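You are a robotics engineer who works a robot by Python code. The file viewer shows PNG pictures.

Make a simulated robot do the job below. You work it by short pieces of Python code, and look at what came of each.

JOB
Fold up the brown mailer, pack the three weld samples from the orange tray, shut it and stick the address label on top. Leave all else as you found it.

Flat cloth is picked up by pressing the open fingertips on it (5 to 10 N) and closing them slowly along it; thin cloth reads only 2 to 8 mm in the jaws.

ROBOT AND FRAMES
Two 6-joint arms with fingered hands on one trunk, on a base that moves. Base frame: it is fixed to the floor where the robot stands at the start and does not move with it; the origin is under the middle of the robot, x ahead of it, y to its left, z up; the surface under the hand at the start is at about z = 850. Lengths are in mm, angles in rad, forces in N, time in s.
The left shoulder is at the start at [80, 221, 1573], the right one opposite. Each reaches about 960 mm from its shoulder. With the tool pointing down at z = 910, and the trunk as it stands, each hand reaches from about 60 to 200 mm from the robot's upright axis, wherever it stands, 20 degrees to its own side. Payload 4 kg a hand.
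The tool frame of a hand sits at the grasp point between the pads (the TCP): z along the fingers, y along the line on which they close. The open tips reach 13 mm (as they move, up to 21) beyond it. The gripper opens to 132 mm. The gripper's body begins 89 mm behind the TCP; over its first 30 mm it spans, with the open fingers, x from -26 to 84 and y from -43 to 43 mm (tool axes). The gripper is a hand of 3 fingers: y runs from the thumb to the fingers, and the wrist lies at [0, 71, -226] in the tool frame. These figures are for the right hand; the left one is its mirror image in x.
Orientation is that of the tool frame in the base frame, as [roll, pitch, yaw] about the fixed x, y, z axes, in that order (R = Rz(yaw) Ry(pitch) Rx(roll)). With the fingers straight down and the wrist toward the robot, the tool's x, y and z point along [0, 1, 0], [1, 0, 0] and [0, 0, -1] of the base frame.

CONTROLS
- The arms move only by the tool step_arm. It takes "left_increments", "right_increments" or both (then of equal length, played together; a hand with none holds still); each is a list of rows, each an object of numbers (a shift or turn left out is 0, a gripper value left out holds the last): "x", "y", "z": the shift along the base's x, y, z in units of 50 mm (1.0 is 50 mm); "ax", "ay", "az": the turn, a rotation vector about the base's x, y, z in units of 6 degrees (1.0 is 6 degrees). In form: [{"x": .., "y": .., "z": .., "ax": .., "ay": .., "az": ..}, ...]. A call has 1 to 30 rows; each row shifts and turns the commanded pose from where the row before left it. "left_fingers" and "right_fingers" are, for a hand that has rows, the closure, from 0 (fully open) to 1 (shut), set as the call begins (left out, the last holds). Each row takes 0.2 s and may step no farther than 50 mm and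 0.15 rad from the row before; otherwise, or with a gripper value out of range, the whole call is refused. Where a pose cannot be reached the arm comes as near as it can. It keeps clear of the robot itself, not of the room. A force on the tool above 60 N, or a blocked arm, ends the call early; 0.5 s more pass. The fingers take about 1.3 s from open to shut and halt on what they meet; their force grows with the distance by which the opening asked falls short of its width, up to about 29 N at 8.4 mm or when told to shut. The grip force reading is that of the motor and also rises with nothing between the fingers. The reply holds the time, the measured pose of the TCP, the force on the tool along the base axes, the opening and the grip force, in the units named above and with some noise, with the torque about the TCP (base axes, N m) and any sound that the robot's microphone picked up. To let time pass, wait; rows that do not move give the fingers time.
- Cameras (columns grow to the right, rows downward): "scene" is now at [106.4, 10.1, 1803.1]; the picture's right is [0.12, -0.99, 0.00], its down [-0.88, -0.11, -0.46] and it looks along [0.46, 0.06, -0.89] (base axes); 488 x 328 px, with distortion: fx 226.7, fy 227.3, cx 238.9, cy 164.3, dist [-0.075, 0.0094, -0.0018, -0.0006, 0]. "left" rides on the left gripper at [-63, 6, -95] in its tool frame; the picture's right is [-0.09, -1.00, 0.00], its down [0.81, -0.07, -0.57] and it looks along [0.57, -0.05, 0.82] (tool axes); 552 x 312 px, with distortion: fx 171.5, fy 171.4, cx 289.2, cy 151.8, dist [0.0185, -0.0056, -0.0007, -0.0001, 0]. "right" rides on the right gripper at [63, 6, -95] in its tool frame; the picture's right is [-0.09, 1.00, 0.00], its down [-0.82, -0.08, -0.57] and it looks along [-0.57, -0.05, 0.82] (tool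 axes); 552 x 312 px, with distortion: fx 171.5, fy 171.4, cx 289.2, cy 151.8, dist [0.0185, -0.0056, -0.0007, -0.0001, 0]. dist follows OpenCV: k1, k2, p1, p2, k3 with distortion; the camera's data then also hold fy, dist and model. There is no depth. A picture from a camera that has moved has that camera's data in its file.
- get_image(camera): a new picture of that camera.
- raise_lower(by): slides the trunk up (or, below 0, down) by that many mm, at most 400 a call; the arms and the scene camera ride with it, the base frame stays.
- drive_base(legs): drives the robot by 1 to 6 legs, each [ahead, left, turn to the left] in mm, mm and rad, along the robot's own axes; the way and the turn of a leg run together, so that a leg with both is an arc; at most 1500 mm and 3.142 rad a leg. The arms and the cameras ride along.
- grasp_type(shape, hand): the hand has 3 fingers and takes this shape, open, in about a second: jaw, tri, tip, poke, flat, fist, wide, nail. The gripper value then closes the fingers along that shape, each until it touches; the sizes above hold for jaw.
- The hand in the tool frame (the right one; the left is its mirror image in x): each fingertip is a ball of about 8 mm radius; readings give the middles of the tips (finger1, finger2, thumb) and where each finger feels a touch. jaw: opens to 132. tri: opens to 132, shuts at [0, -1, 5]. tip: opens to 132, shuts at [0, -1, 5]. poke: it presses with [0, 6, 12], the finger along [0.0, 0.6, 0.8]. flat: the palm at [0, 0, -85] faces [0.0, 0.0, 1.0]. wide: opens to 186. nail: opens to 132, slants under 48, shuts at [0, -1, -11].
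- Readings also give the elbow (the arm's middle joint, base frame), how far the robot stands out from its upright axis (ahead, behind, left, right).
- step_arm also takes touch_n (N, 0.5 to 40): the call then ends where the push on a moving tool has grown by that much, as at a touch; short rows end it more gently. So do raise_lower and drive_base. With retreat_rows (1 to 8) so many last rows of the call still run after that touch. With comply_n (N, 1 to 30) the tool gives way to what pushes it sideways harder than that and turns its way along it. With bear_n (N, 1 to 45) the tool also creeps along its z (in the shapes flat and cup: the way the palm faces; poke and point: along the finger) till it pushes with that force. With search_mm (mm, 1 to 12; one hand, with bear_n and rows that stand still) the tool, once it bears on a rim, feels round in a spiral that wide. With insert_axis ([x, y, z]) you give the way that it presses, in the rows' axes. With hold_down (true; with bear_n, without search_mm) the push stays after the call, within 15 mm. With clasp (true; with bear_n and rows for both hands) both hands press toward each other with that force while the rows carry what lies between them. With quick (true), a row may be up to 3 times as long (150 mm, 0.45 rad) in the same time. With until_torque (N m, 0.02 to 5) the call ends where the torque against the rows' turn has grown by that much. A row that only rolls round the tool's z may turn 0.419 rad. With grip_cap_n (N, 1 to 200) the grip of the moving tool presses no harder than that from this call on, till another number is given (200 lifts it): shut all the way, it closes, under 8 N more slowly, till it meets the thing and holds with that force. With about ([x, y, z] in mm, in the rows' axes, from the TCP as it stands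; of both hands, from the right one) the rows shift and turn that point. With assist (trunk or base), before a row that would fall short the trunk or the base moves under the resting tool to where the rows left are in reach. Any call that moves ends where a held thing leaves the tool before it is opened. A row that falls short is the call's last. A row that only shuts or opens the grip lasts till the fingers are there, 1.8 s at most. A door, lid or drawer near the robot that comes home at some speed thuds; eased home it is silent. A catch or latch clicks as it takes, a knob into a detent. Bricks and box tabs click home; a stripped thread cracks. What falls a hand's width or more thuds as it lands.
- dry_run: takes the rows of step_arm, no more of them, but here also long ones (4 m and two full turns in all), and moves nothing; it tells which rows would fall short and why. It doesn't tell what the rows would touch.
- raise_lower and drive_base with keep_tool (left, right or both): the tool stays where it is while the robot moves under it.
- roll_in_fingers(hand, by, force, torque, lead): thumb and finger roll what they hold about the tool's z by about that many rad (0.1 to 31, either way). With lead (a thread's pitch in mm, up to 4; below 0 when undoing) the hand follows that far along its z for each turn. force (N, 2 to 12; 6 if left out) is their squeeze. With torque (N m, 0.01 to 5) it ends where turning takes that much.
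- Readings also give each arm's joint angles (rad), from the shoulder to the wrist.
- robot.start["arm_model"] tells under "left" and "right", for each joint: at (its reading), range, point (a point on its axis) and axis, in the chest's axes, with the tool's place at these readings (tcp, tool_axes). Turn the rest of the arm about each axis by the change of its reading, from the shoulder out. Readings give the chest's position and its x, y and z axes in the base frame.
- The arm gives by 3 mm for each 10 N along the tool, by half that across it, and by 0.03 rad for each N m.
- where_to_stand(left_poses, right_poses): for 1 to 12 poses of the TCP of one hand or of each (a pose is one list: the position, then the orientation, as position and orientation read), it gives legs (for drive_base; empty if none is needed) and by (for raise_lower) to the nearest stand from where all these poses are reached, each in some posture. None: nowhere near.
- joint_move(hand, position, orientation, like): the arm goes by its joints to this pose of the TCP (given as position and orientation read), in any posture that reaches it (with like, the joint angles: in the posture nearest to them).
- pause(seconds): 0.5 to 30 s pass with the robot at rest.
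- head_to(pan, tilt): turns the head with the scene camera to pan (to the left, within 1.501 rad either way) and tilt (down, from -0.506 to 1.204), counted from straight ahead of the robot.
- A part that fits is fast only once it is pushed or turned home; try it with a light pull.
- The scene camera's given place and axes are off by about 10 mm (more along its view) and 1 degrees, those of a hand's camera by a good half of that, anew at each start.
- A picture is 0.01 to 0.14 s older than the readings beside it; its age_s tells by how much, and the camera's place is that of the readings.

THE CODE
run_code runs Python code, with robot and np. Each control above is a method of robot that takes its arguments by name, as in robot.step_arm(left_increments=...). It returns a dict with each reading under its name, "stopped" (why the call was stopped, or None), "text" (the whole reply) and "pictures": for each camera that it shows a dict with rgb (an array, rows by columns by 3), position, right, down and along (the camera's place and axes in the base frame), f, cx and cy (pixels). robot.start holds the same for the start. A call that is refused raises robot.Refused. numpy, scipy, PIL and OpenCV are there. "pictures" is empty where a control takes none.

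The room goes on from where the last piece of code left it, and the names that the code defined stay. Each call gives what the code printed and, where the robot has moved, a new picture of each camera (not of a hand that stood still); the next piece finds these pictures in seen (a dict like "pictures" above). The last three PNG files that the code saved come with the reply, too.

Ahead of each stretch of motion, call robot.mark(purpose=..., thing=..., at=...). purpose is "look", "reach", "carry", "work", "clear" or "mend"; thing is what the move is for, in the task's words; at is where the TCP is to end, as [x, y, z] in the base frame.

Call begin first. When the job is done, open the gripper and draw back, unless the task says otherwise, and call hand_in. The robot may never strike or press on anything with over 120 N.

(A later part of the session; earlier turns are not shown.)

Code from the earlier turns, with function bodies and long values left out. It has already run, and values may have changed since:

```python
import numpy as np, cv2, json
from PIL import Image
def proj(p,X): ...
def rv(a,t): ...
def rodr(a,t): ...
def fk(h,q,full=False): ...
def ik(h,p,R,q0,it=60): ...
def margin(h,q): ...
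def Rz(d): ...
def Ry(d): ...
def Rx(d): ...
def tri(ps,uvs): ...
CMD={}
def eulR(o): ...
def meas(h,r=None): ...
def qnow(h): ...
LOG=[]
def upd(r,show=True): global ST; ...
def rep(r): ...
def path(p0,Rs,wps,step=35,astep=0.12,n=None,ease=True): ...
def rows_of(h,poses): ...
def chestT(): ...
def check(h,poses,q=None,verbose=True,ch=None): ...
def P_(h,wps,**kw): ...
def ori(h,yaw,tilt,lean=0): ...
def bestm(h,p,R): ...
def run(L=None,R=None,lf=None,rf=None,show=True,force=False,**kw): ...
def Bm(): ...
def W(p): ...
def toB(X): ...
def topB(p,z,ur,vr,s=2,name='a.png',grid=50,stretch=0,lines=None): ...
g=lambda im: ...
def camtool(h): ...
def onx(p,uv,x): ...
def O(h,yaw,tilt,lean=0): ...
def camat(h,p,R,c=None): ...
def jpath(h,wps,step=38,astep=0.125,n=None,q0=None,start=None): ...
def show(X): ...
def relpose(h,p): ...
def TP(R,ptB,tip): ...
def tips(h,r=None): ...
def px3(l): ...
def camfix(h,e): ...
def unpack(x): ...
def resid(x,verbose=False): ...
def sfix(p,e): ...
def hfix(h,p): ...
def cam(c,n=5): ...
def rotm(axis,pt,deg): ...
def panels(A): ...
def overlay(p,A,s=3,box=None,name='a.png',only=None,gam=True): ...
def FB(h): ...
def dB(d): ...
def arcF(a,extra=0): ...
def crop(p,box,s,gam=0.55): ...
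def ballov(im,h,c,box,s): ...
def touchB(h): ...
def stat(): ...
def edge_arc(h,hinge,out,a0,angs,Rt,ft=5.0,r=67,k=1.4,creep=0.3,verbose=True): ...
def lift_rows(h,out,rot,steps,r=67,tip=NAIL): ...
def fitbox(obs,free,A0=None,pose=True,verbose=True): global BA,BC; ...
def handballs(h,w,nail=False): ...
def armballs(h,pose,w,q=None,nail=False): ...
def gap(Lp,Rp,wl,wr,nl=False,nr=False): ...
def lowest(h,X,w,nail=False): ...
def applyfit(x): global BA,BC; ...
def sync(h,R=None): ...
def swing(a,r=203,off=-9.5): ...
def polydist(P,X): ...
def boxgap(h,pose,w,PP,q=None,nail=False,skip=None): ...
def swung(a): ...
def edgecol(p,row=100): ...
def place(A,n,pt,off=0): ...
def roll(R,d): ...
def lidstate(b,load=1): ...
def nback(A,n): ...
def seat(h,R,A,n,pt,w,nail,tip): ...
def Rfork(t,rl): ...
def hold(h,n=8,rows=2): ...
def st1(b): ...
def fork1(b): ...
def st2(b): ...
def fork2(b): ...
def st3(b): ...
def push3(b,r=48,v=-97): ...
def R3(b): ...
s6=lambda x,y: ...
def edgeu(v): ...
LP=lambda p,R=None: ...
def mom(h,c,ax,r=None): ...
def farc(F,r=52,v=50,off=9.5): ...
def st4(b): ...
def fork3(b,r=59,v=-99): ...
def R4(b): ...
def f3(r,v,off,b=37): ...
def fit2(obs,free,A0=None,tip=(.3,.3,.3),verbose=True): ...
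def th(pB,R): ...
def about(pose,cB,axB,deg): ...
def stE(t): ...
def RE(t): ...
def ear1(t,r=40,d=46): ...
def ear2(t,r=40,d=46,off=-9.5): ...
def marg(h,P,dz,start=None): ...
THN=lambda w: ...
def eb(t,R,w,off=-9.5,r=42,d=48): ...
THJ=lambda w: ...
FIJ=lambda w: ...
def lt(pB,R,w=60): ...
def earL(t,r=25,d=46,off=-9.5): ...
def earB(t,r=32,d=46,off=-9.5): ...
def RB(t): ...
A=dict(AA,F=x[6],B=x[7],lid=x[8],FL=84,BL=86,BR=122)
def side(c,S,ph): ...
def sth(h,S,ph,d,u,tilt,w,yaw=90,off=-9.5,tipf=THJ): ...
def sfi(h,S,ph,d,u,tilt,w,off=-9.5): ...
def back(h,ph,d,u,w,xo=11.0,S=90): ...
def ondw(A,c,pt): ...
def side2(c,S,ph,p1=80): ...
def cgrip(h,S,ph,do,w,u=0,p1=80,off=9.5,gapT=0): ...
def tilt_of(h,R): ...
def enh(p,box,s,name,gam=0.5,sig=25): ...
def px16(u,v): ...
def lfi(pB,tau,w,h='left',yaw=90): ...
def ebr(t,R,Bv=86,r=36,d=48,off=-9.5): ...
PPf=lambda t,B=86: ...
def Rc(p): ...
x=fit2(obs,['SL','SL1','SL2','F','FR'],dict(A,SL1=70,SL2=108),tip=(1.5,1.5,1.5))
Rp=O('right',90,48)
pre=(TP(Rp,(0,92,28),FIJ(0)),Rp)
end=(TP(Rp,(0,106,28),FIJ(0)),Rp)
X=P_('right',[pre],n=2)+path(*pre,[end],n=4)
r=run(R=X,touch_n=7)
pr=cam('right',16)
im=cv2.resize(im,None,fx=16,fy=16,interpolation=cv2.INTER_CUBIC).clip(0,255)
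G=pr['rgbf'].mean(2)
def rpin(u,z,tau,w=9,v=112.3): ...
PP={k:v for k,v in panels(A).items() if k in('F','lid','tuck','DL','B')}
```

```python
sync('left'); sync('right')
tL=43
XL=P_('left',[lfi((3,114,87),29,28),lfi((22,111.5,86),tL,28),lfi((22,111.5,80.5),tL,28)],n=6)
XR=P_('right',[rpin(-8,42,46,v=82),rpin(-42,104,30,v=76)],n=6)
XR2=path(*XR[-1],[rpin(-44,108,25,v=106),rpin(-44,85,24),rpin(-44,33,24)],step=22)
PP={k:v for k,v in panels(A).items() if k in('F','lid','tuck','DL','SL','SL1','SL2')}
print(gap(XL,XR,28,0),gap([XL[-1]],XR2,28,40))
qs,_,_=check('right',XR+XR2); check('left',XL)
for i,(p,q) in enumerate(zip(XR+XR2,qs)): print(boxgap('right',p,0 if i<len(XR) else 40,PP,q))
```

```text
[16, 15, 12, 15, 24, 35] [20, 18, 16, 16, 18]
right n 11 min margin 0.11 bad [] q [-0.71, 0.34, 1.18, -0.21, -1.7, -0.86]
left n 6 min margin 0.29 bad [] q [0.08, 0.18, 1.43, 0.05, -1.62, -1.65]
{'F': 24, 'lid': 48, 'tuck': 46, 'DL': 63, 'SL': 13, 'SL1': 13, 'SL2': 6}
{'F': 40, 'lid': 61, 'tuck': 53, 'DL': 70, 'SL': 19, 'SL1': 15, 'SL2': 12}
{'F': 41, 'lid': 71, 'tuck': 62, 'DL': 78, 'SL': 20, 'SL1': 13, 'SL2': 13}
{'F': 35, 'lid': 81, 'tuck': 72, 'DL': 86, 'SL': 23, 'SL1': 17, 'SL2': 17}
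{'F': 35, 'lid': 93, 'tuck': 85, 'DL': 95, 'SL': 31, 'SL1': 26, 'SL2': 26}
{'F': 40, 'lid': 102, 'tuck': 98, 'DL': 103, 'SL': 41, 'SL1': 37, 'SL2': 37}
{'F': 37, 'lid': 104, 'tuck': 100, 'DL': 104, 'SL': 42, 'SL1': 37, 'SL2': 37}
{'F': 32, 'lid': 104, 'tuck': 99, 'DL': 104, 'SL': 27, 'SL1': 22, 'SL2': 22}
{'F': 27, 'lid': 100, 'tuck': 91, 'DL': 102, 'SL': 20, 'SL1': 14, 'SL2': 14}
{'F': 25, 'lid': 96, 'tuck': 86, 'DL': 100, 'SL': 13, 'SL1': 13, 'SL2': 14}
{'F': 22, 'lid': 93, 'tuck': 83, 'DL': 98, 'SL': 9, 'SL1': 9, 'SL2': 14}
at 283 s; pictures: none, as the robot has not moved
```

```python
tL=46
XL=P_('left',[lfi((3,114,87),29,28),lfi((22,111,86),tL,28),lfi((22,111,80.5),tL,28)],n=6)
XR2=path(*XR[-1],[rpin(-44,108,26,v=106),rpin(-44,85,25),rpin(-44,33,25)],step=22)
print(gap(XL,XR,28,0),gap([XL[-1]],XR2,28,40))
robot.mark(purpose='reach',thing='left double wall of the brown mailer',at=XR2[-1][0].round().tolist())
r=run(L=XL,R=XR); stat()
if not r['stopped'] and np.abs(FB('right')).max()<2:
    r=run(R=XR2[:2],rf=1-40/132,grip_cap_n=29); stat()
pr=cam('right'); pl=cam('left'); overlay(pr,A,name='a.png'); overlay(pl,A,name='b.png');
```

```text
[16, 15, 12, 15, 23, 36] [21, 18, 17, 16, 18]
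t=286.0 stop=None
 l p=[420.1, 303.4, 916.8] F=[-2.4, 1.1, 7.7] T=[-0.2, -0.07, -0.06] w=27.8 g=0.2
 r p=[390.2, 224.3, 955.2] F=[-0.3, -0.4, -0.2] T=[0.0, 0.0, 0.0] w=0.0 g=25.9
  left_touch: [[-12.7, 20.6, 11.5], [10.9, 19.3, 12.5], None]
  left joints allow a turn about the tool's z of: [1.222, -0.873]
  right joints allow a turn about the tool's z of: [0.349, -1.92]
   left off [-2.5  1.7 -1.2] rot [-0.  -0.1  0.5]
   right off [-1.   1.4 -2.8] rot [ 0.2 -0.1  0.1]
left tips [[8.2, 112.4, 79.2], [32.7, 112.3, 80.1], [20.2, 145.3, 47.2]] F_B [-1.6  2.1  7.7] touch [[8.0, 109.9, 73.7], [31.6, 110.2, 72.1], None]
right tips [[-54.9, 79.4, 102.1], [-29.7, 80.1, 103.9], [-41.8, 77.1, 105.3]] F_B [-0.4 -0.2 -0.2] touch None
t=287.1 stop=None
 l p=[420.4, 303.0, 916.9] F=[-2.4, 0.9, 9.0] T=[-0.16, -0.1, -0.04] w=28.2 g=0.1
 r p=[371.3, 251.7, 947.3] F=[0.1, -0.6, 0.1] T=[-0.02, -0.01, 0.03] w=38.5 g=0.1
  left_touch: [[-11.9, 19.7, 11.3], [10.9, 18.8, 11.0], None]
  right joints allow a turn about the tool's z of: [0.349, -2.094]
   right off [-2.8 -0.  -3.3] rot [0.1 0.2 0.4]
left tips [[9.4, 113.1, 79.4], [32.2, 113.4, 80.0], [20.3, 144.8, 47.3]] F_B [-1.7  1.9  9. ] touch [[8.9, 110.2, 73.3], [31.7, 111.2, 72.9], None]
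right tips [[-58.6, 135.9, 104.7], [-35.4, 136.3, 105.4], [-45.8, 84.7, 81.6]] F_B [-0.2 -0.6  0.1] touch None
at 287 s; pictures: scene, right, left, a.png, b.png
```

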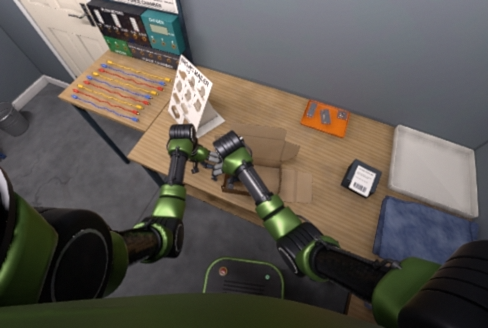

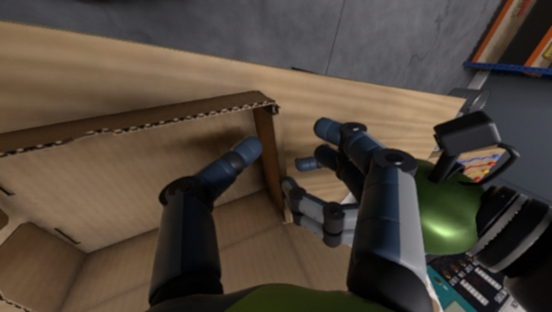

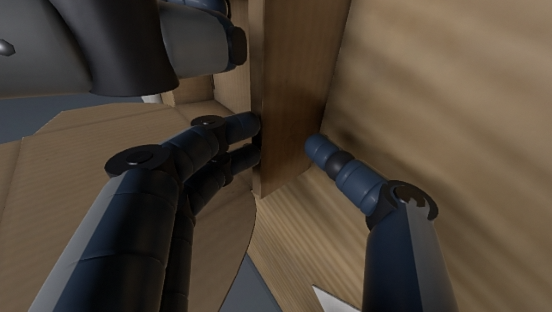

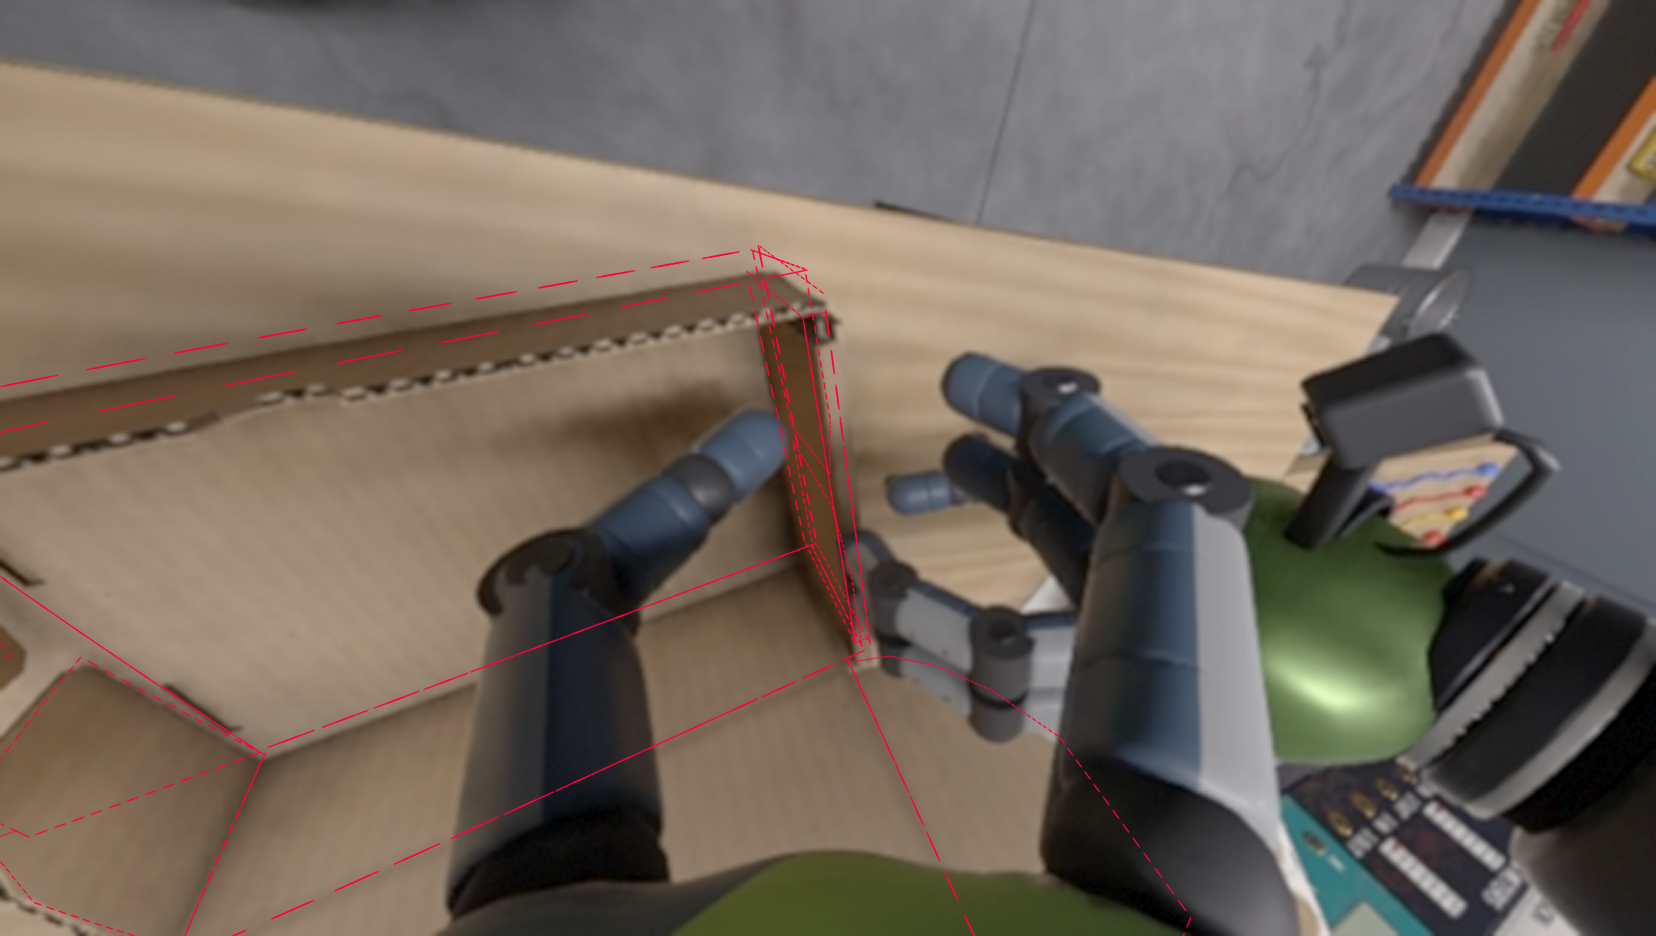

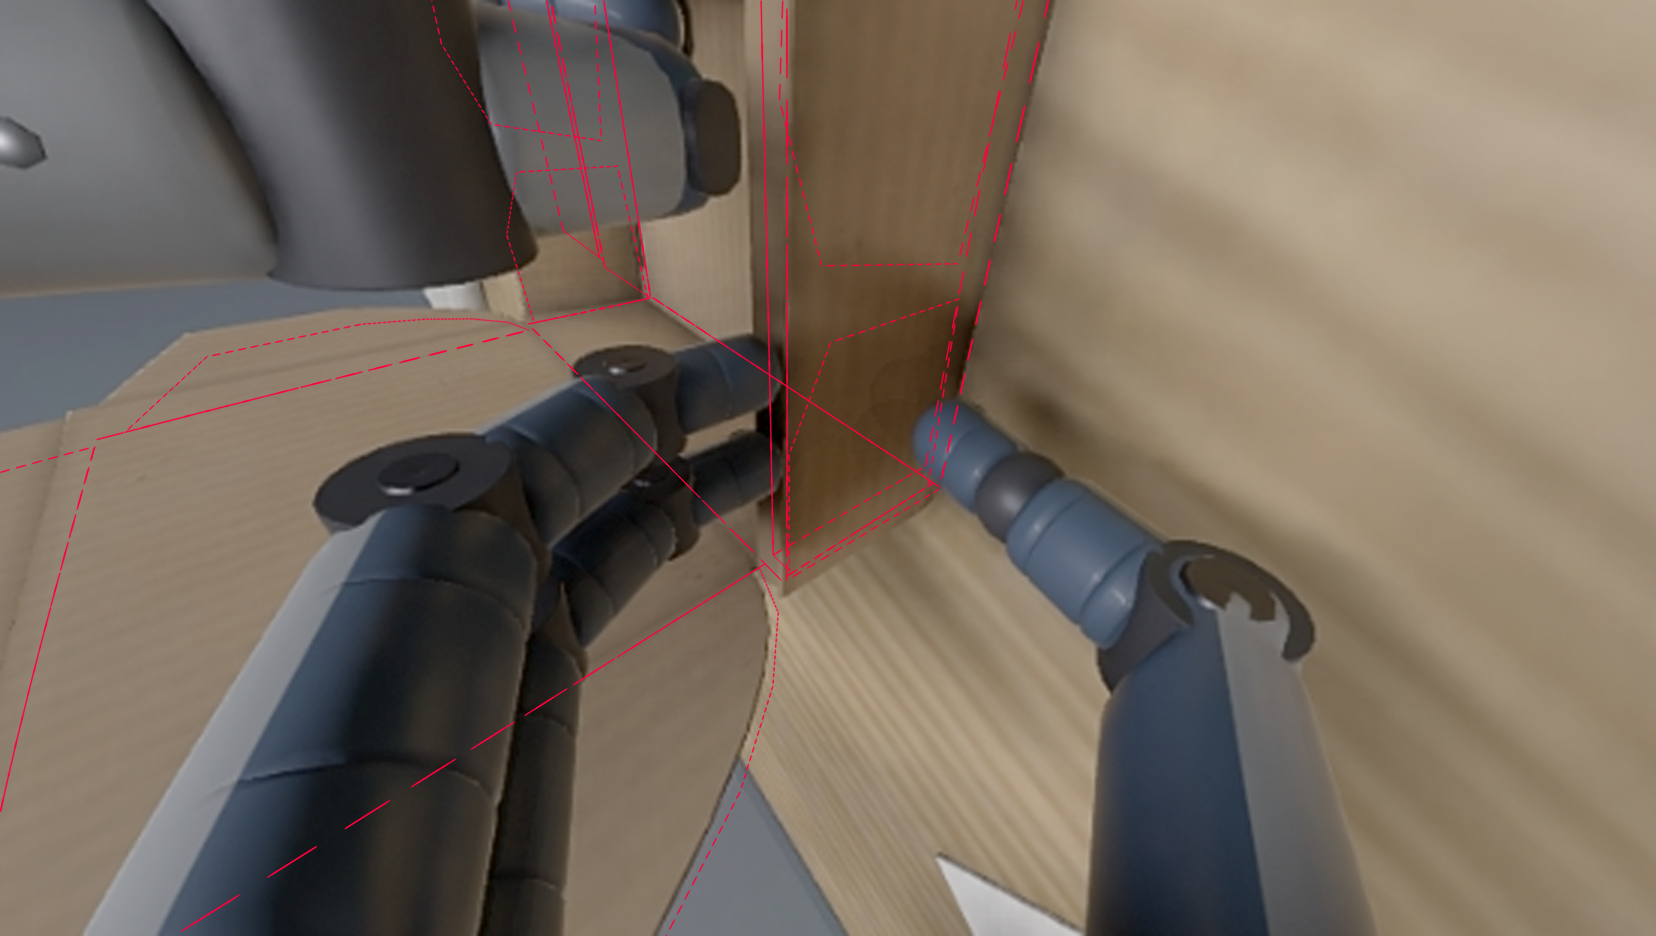

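```python
pr=cam('right',12); im=pr['rgbf'][80:140,240:300]; im=cv2.resize(im,None,fx=18,fy=18,interpolation=cv2.INTER_CUBIC).clip(0,255); Image.fromarray((255*(im/255)**0.55).astype(np.uint8)).save('a.png')
obs=[(pl,'SL',((-75,116,-1),(75,116,-1)),(1048,10)),(pl,'SL',((-75,116,-1),(75,116,-1)),(965,370)),(pl,'SL',(75,183.5,-1),(785,598)),(pl,'SL',((-70,183.5,-1),(70,183.5,-1)),(793,20)),(pl,'SL',((-70,183.5,-1),(70,183.5,-1)),(788,300)),
 (pl,'SL2',((-70,189,-1),(70,189,-1)),(744,20)),(pl,'SL2',((-70,189,-1),(70,189,-1)),(752,300)),(pl,'base',(72.5,-111,1.5),(648,298)),(pl,'SL',((75,116,-1),(75,183.5,-1)),(915,513)),
 (pr,'base',((72.5,-100,1.5),(72.5,100,1.5)),(290,752)),(pr,'base',((72.5,-100,1.5),(72.5,100,1.5)),(780,578)),(pr,'base',(24.6,-109,1.5),(170,688)),(pr,'base',(55,-109,1.5),(237,730)),(pr,'base',(-24.6,-109,1.5),(38,582)),
 (pr,'F',((-74,-100,-1.5),(-74,100,-1.5)),(10,402)),(pr,'F',((-74,-100,-1.5),(-74,100,-1.5)),(750,273)),(pr,'F',(-141,112.5,0),(822,307)),(pr,'F',((-141,-100,0),(-141,100,0)),(15,464)),(pr,'SL',(-75,183.5,0),(835,320))]
x=fit2(obs,['SL','SL1','SL2','F'],dict(A,SL1=70,SL2=108),tip=(1.5,1.5,1.5))
applyfit(x); A.update(F=x[9]); print(tips('left'),tips('right')); overlay(pr,A,name='b.png');
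```

```text
shift [ 6.1 -0.4 -1.4] pitch,roll,lift [ 0.4 -0.1  0.5] {'SL': 89.7, 'SL1': 71.9, 'SL2': 111.9, 'F': 85.0} res [ 1.  -0.6 -1.2  0.6  0.4  0.2  0.2 -0.2 -0.3  0.9  0.8  0.6  2.3  0.6 -1.5  0.4  0.5 -1.   0.1  0.9  0.6 -1.1 -0.2 -0.4 -0.3  1. ]
[[  0.5 113.6  79.4]
 [ 23.3 114.4  80. ]
 [ 10.7 145.5  47.3]] [[-68.  134.8 104.7]
 [-44.8 135.7 105.4]
 [-53.9  83.8  81.6]]
at 287 s; pictures: a.png, b.png
```

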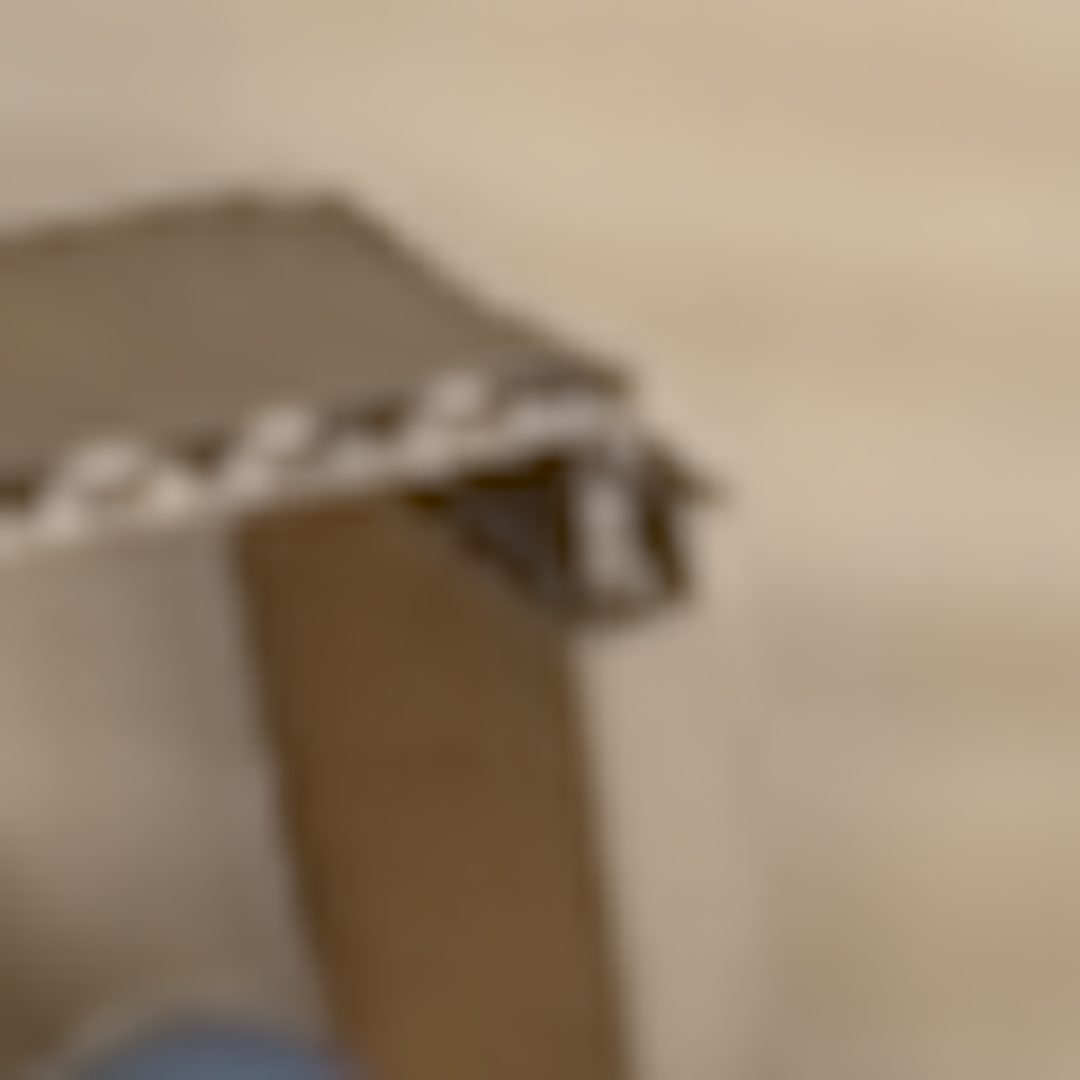

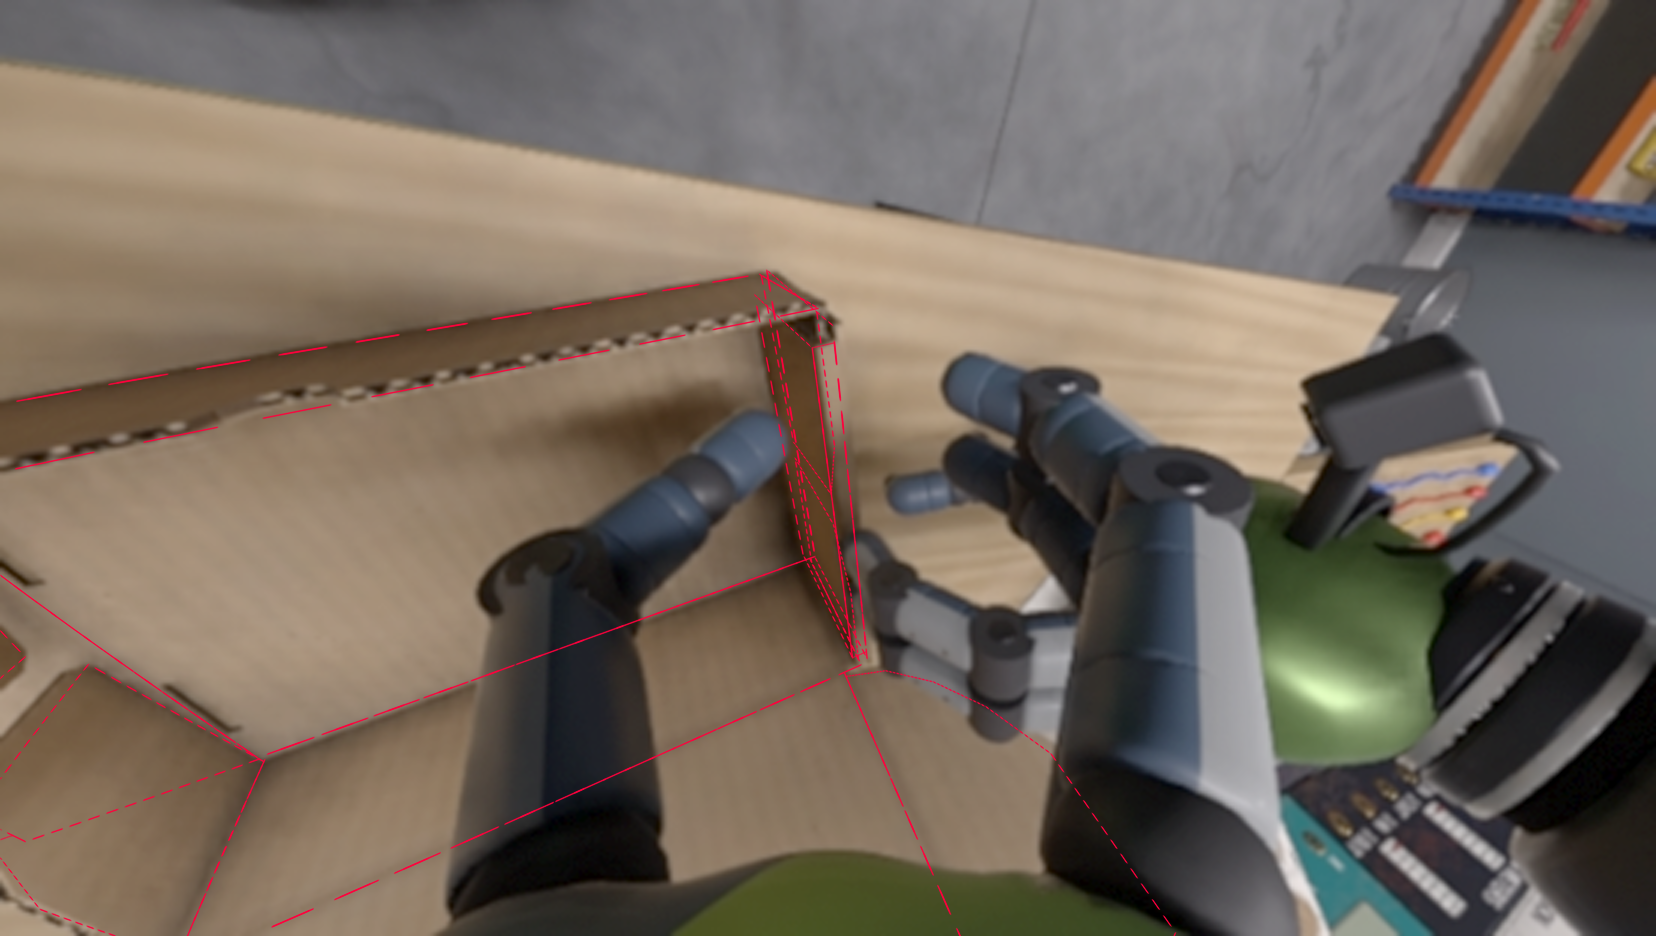

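```python
sync('right')
XR=P_('right',[rpin(-52,80,25),rpin(-51,31,25)],n=3)
print(gap([meas('left')],XR,28,40))
r=run(R=XR,touch_n=8,show=False); print(r['stopped']); stat()
if not r['stopped']:
    robot.mark(purpose='work',thing='left double wall of the brown mailer',at=XR[-1][0].round().tolist())
    r=run(R=[CMD['right']]*2,rf=1,grip_cap_n=29); stat()
    p0,R0_=CMD['left']
    r=run(L=P_('left',[(p0+dB([0,-1.5,-8]),R0_)],n=3)+[(p0+dB([0,-1.5,-8]),R0_)]); stat()
pl=cam('left'); pr=cam('right'); overlay(pr,A,name='a.png'); overlay(pl,A,name='b.png');
```

```text
[14, 13, 15]
None
left tips [[0.6, 113.5, 79.5], [23.4, 114.3, 80.1], [10.7, 145.4, 47.4]] F_B [-1.1  0.4  7.8] touch [[0.7, 111.3, 73.6], [24.1, 112.4, 73.3], None]
right tips [[-62.8, 136.5, 41.9], [-39.6, 137.0, 42.6], [-49.7, 85.0, 19.5]] F_B [0.2 0.7 0.4] touch None
t=292.7 stop=None
 l p=[421.7, 304.1, 916.2] F=[-2.2, 1.5, 10.4] T=[-0.19, -0.09, 0.0] w=28.8 g=0.0
 r p=[374.6, 255.2, 883.8] F=[1.1, -1.2, -1.1] T=[-0.12, -0.06, -0.05] w=7.1 g=29.1
  left_mean force: [-1.74, -0.25, 8.54]
  left_touch: [[-12.5, 18.7, 11.2], [12.2, 19.3, 11.8], None]
  right_mean force: [0.43, -0.72, 0.03]
  right_touch: [[11.6, 7.3, 3.3], [-10.3, 6.8, 2.4], [-0.2, -4.3, 4.9]]
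  right joints allow a turn about the tool's z of: [4.014, -1.92]
   right off [ 0.7 -0.9 -1.4] rot [-0.5  0.   0.4]
left tips [[2.2, 114.0, 78.7], [25.0, 114.8, 79.3], [12.3, 146.0, 46.6]] F_B [-1.3  2.3 10.4] touch [[1.2, 111.8, 72.0], [25.9, 111.8, 72.0], None]
right tips [[-62.7, 122.4, 34.6], [-38.8, 121.9, 33.7], [-50.9, 102.8, 27.1]] F_B [ 0.5 -1.6 -1.1] touch [[-62.4, 117.7, 34.0], [-40.5, 117.0, 34.5], [-50.5, 107.9, 27.7]]
t=294.2 stop=None
 l p=[421.2, 303.8, 913.3] F=[-7.0, 4.2, 25.6] T=[-0.57, -0.29, -0.13] w=30.5 g=0.0
 r p=[375.5, 255.2, 883.9] F=[3.9, 0.2, -4.0] T=[-0.17, -0.03, -0.04] w=7.0 g=28.9
  left_touch: [[-12.4, 21.7, 10.2], [12.2, 22.6, 11.6], None]
  right_touch: [[12.1, 6.5, 2.6], [-10.3, 7.6, 3.6], [-0.1, -3.1, 5.0]]
  left joints allow a turn about the tool's z of: [1.222, -0.873]
   left off [-2.1  3.5  3.3] rot [-0.6 -0.7  0.1]
left tips [[0.7, 112.8, 77.8], [25.2, 114.0, 77.3], [11.9, 145.6, 43.5]] F_B [-4.5  6.8 25.6] touch [[0.5, 110.6, 72.2], [25.2, 109.6, 72.0], None]
right tips [[-61.9, 122.1, 34.7], [-38.0, 121.5, 33.8], [-49.7, 101.1, 27.3]] F_B [ 3.6 -1.5 -4. ] touch [[-62.0, 116.3, 34.4], [-39.6, 117.8, 33.9], [-49.8, 108.6, 28.2]]
at 294 s; pictures: scene, right, a.png, b.png
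```

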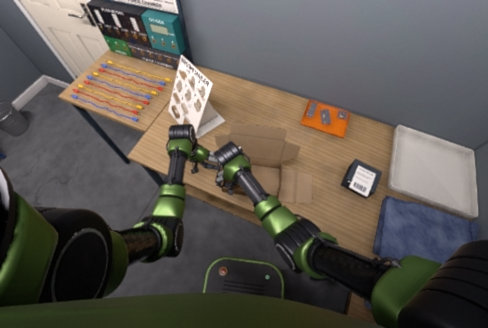

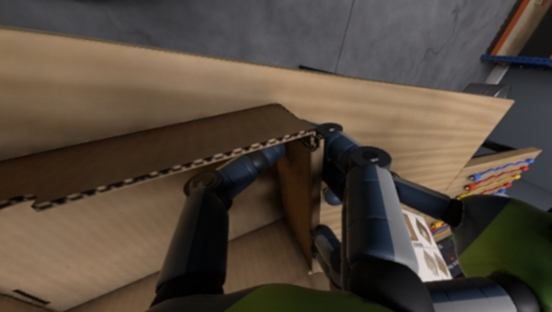

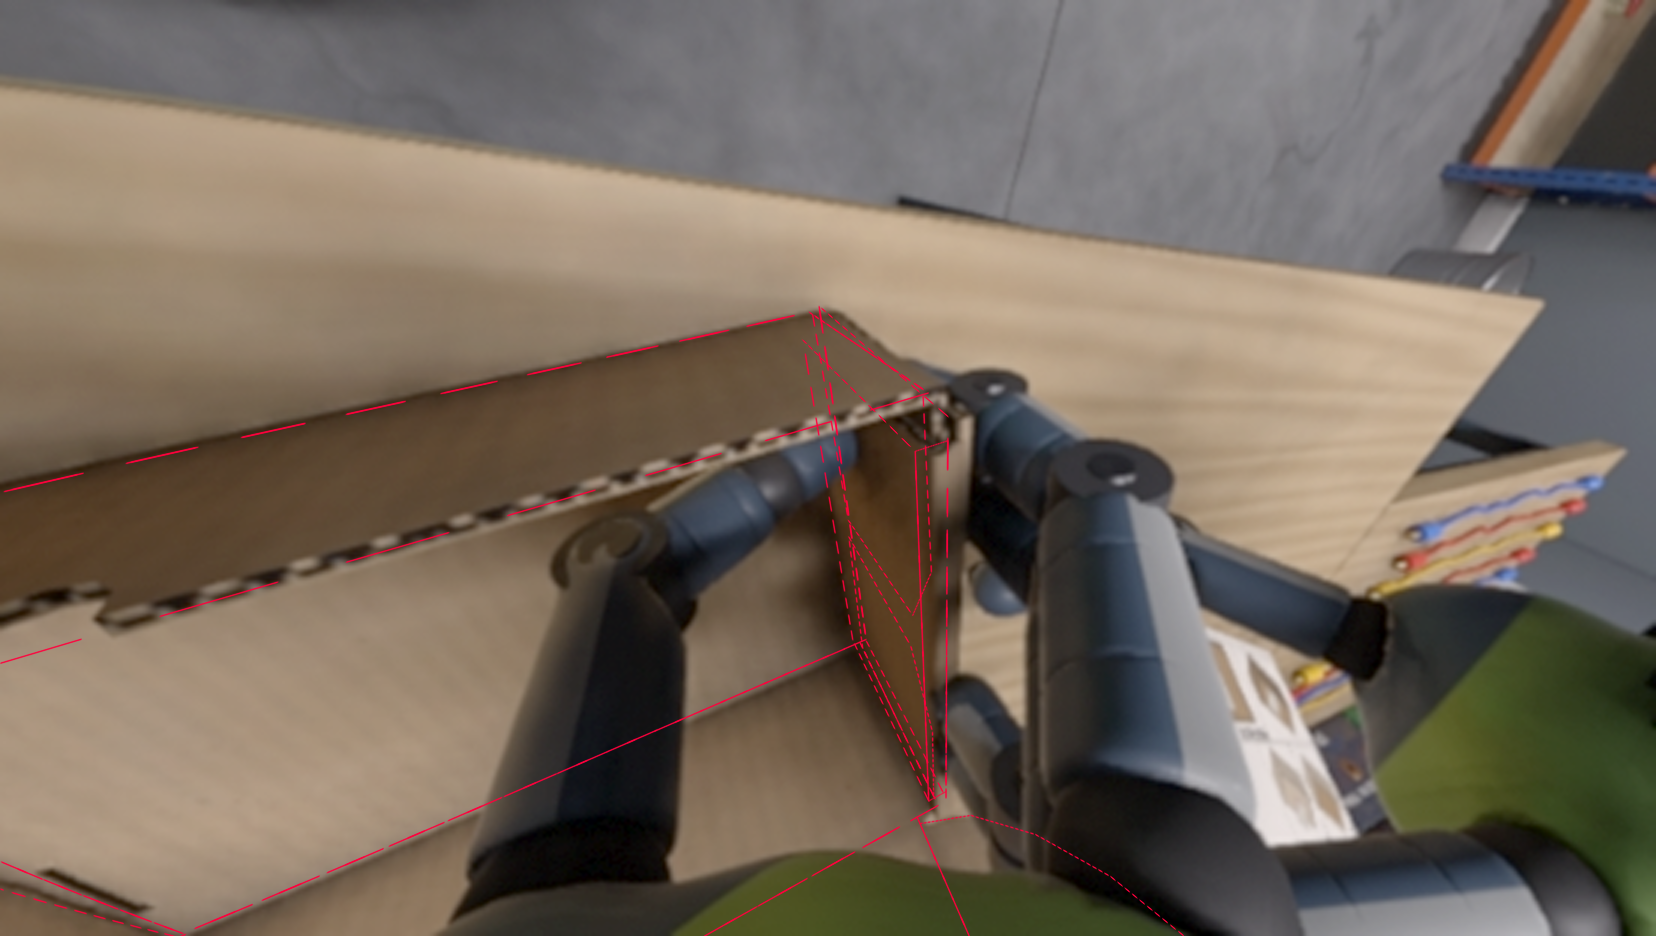

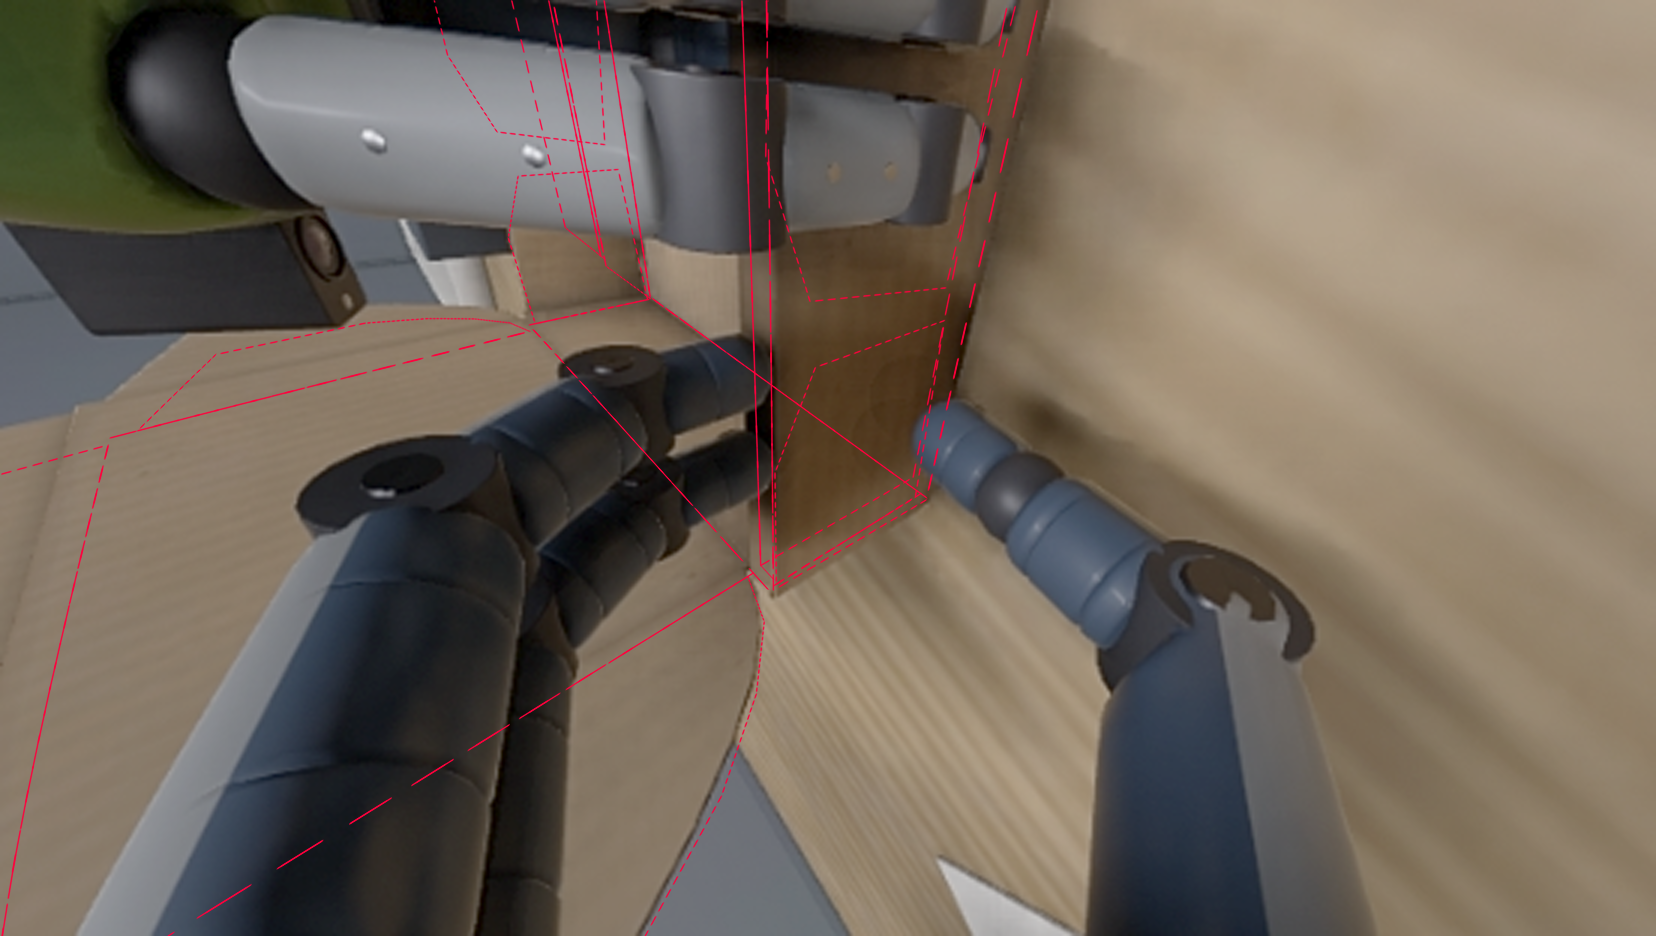

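```python
ks=set()
for l in LOG:
    for ln in l.get('text','').split('\n'): ks.add(ln.split(':')[0])
print(sorted(ks))
pr=cam('right',20); print(toB(pr['position']))
for u in (-54,-25,25,55): 
    a=proj(pr,W((u,108,3)))[0]; print(u,a,'tab 3mm',proj(pr,W((u,108,6)))[0]-a,'slot 1.4',proj(pr,W((u,106.6,3)))[0]-a)
im=pr['rgbf'][150:230,265:315]; im=cv2.resize(im,None,fx=16,fy=16,interpolation=cv2.INTER_CUBIC).clip(0,255); Image.fromarray((255*(im/90).clip(0,1)**0.6).astype(np.uint8)).save('a.png')
im=pr['rgbf'][120:170,285:335]; im=cv2.resize(im,None,fx=20,fy=20,interpolation=cv2.INTER_CUBIC).clip(0,255); Image.fromarray((255*(im/255)**0.55).astype(np.uint8)).save('b.png')
pl=cam('left',10); im=pl['rgbf'][165:215,235:285]; im=cv2.resize(im,None,fx=20,fy=20,interpolation=cv2.INTER_CUBIC).clip(0,255); Image.fromarray((255*(im/200).clip(0,1)**0.55).astype(np.uint8)).save('c.png')
```

```text
['chest axes', 'chest position', 'clock', 'head pan, tilt', 'left hand out of reach, approached as far as the arm can', "left joints allow a turn about the tool's z of", 'left_contact_force', 'left_elbow', 'left_fingertips', 'left_ft_torque', 'left_grasp_force', 'left_gripper_width', 'left_joint angles', 'left_mean force', 'left_orientation', 'left_position', 'left_shape', 'left_still pressing with', 'left_touch', "right joints allow a turn about the tool's z of", 'right_contact_force', 'right_elbow', 'right_fingertips', 'right_ft_torque', 'right_grasp_force', 'right_gripper_width', 'right_joint angles', 'right_mean force', 'right_orientation', 'right_position', 'right_shape', 'right_still pressing with', 'right_touch', 'robot x, y, heading', 'stands out', 'stopped in row 2 (left hand)', 'stopped in row 5 (left hand)', 'stopped in row 5 (right hand)', 'stopped in row 6 (left hand)', 'stopped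 in row 7 (right hand)', 'stopped in row 8 (left hand)', 'stopped in row 8 (right hand)', 'stopped in row 9 (right hand)', 'trunk travel left (down, up)']
[-121.2   76.1  134.8]
-54 [268.6 127.9] tab 3mm [1.1 1.4] slot 1.4 [-1.5  0.4]
-25 [273.1 154.8] tab 3mm [1.  1.6] slot 1.4 [-1.4  0.4]
25 [279.2 190.2] tab 3mm [0.9 1.8] slot 1.4 [-1.2  0.4]
55 [282.  206.9] tab 3mm [0.9 1.8] slot 1.4 [-1.1  0.4]
at 294 s; pictures: a.png, b.png, c.png
```

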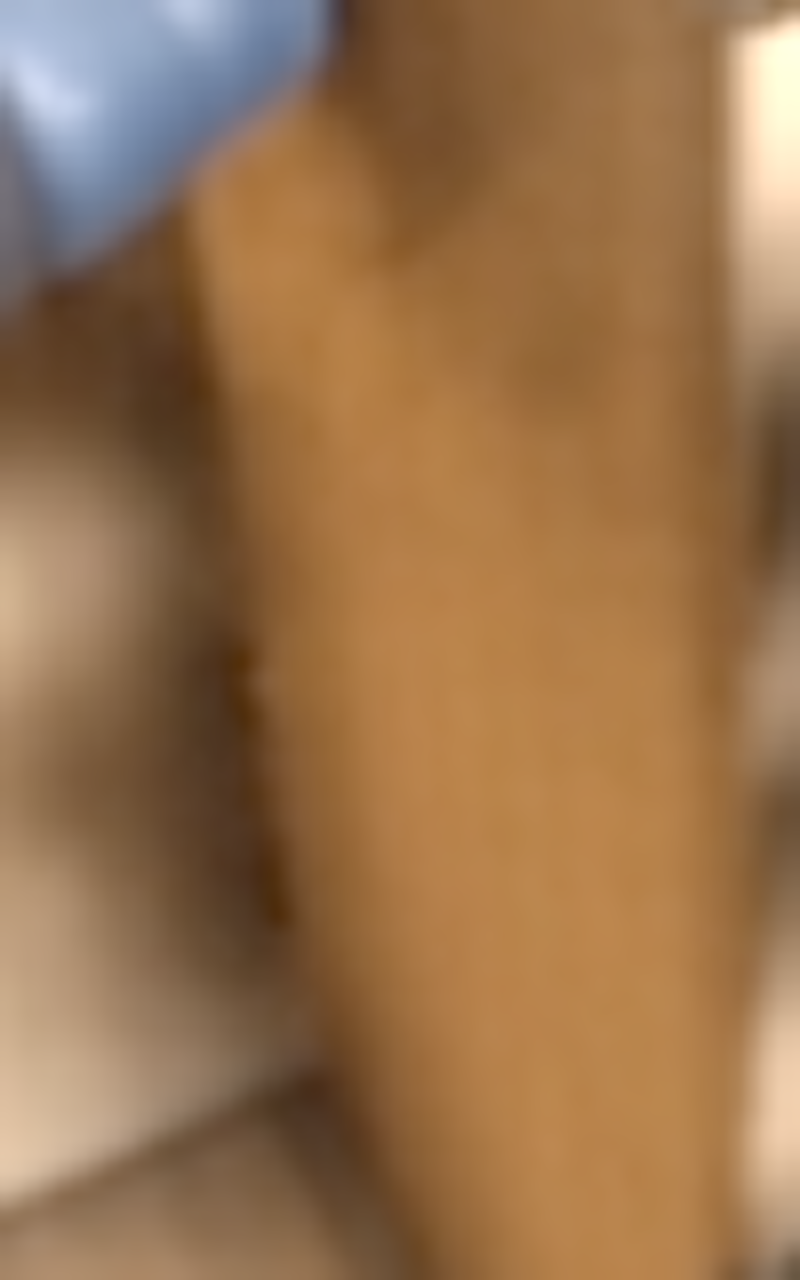

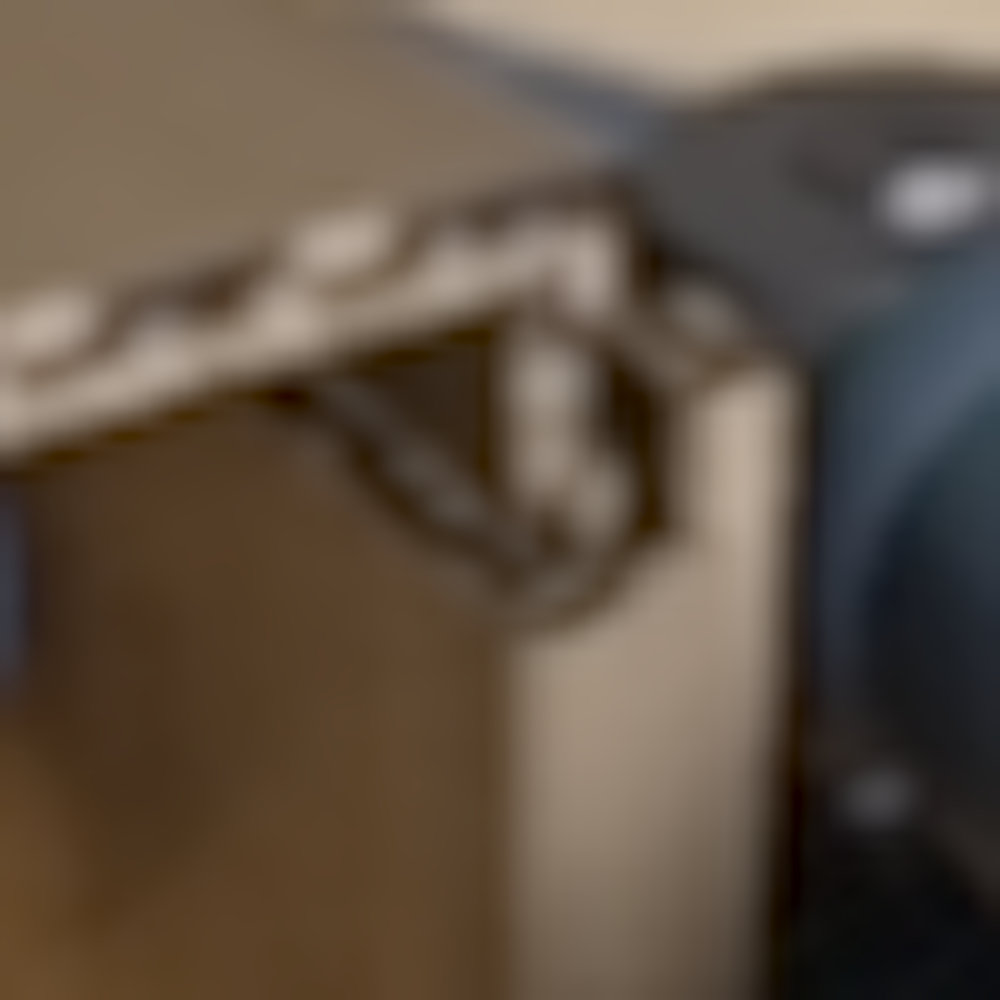

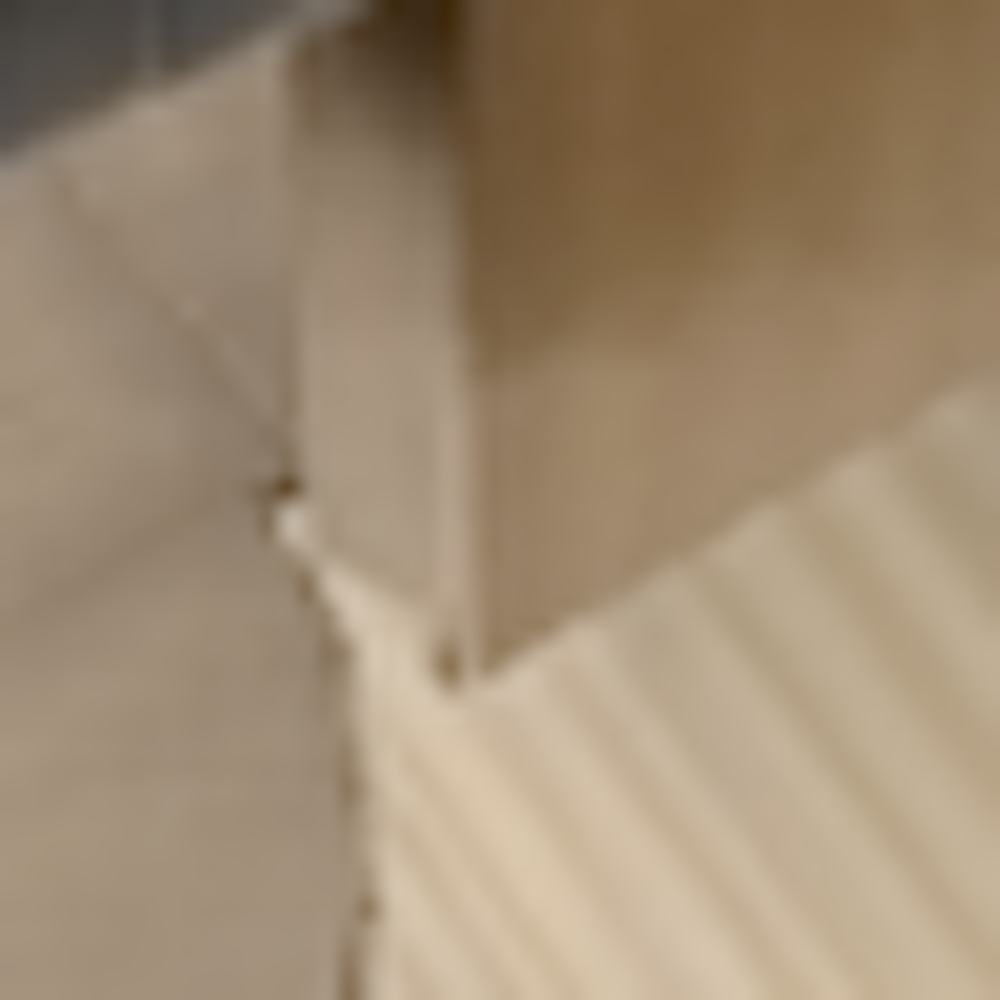

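```python
r=run(R=[CMD['right']]*3,rf=1,grip_cap_n=4); stat()
pr=cam('right',12); im=pr['rgbf'][120:170,285:335]; im=cv2.resize(im,None,fx=20,fy=20,interpolation=cv2.INTER_CUBIC).clip(0,255); Image.fromarray((255*(im/255)**0.55).astype(np.uint8)).save('b.png'); overlay(pr,A,name='a.png');
```

```text
t=296.4 stop=None
 l p=[422.0, 304.2, 915.5] F=[-4.8, 1.0, 26.3] T=[-0.56, -0.25, -0.11] w=28.3 g=0.1
 r p=[377.3, 256.0, 884.7] F=[0.6, 0.0, 0.3] T=[-0.11, -0.02, 0.01] w=7.5 g=3.7
  left_mean force: [-5.46, 2.81, 26.43]
  left_touch: [[-10.5, 19.7, 11.3], [11.9, 20.1, 11.9], None]
  right_mean force: [1.93, -0.35, -0.94]
  right_touch: [[12.0, 6.6, 2.2], [-10.1, 6.8, 2.7], [0.2, -6.1, 6.8]]
  right joints allow a turn about the tool's z of: [4.014, -1.92]
   right off [ 3.4 -0.1 -0.5] rot [-0.2  0.   0.6]
left tips [[2.2, 113.5, 78.5], [25.7, 114.1, 78.7], [12.9, 145.6, 45.7]] F_B [-3.9  3.  26.3] touch [[3.3, 111.2, 72.2], [25.7, 111.1, 72.3], None]
right tips [[-60.0, 123.2, 35.6], [-36.7, 122.4, 34.7], [-48.0, 100.6, 26.0]] F_B [ 0.5 -0.3  0.3] touch [[-60.0, 116.1, 35.6], [-37.9, 116.7, 35.2], [-48.1, 106.6, 26.1]]
at 296 s; pictures: scene, b.png, a.png
```

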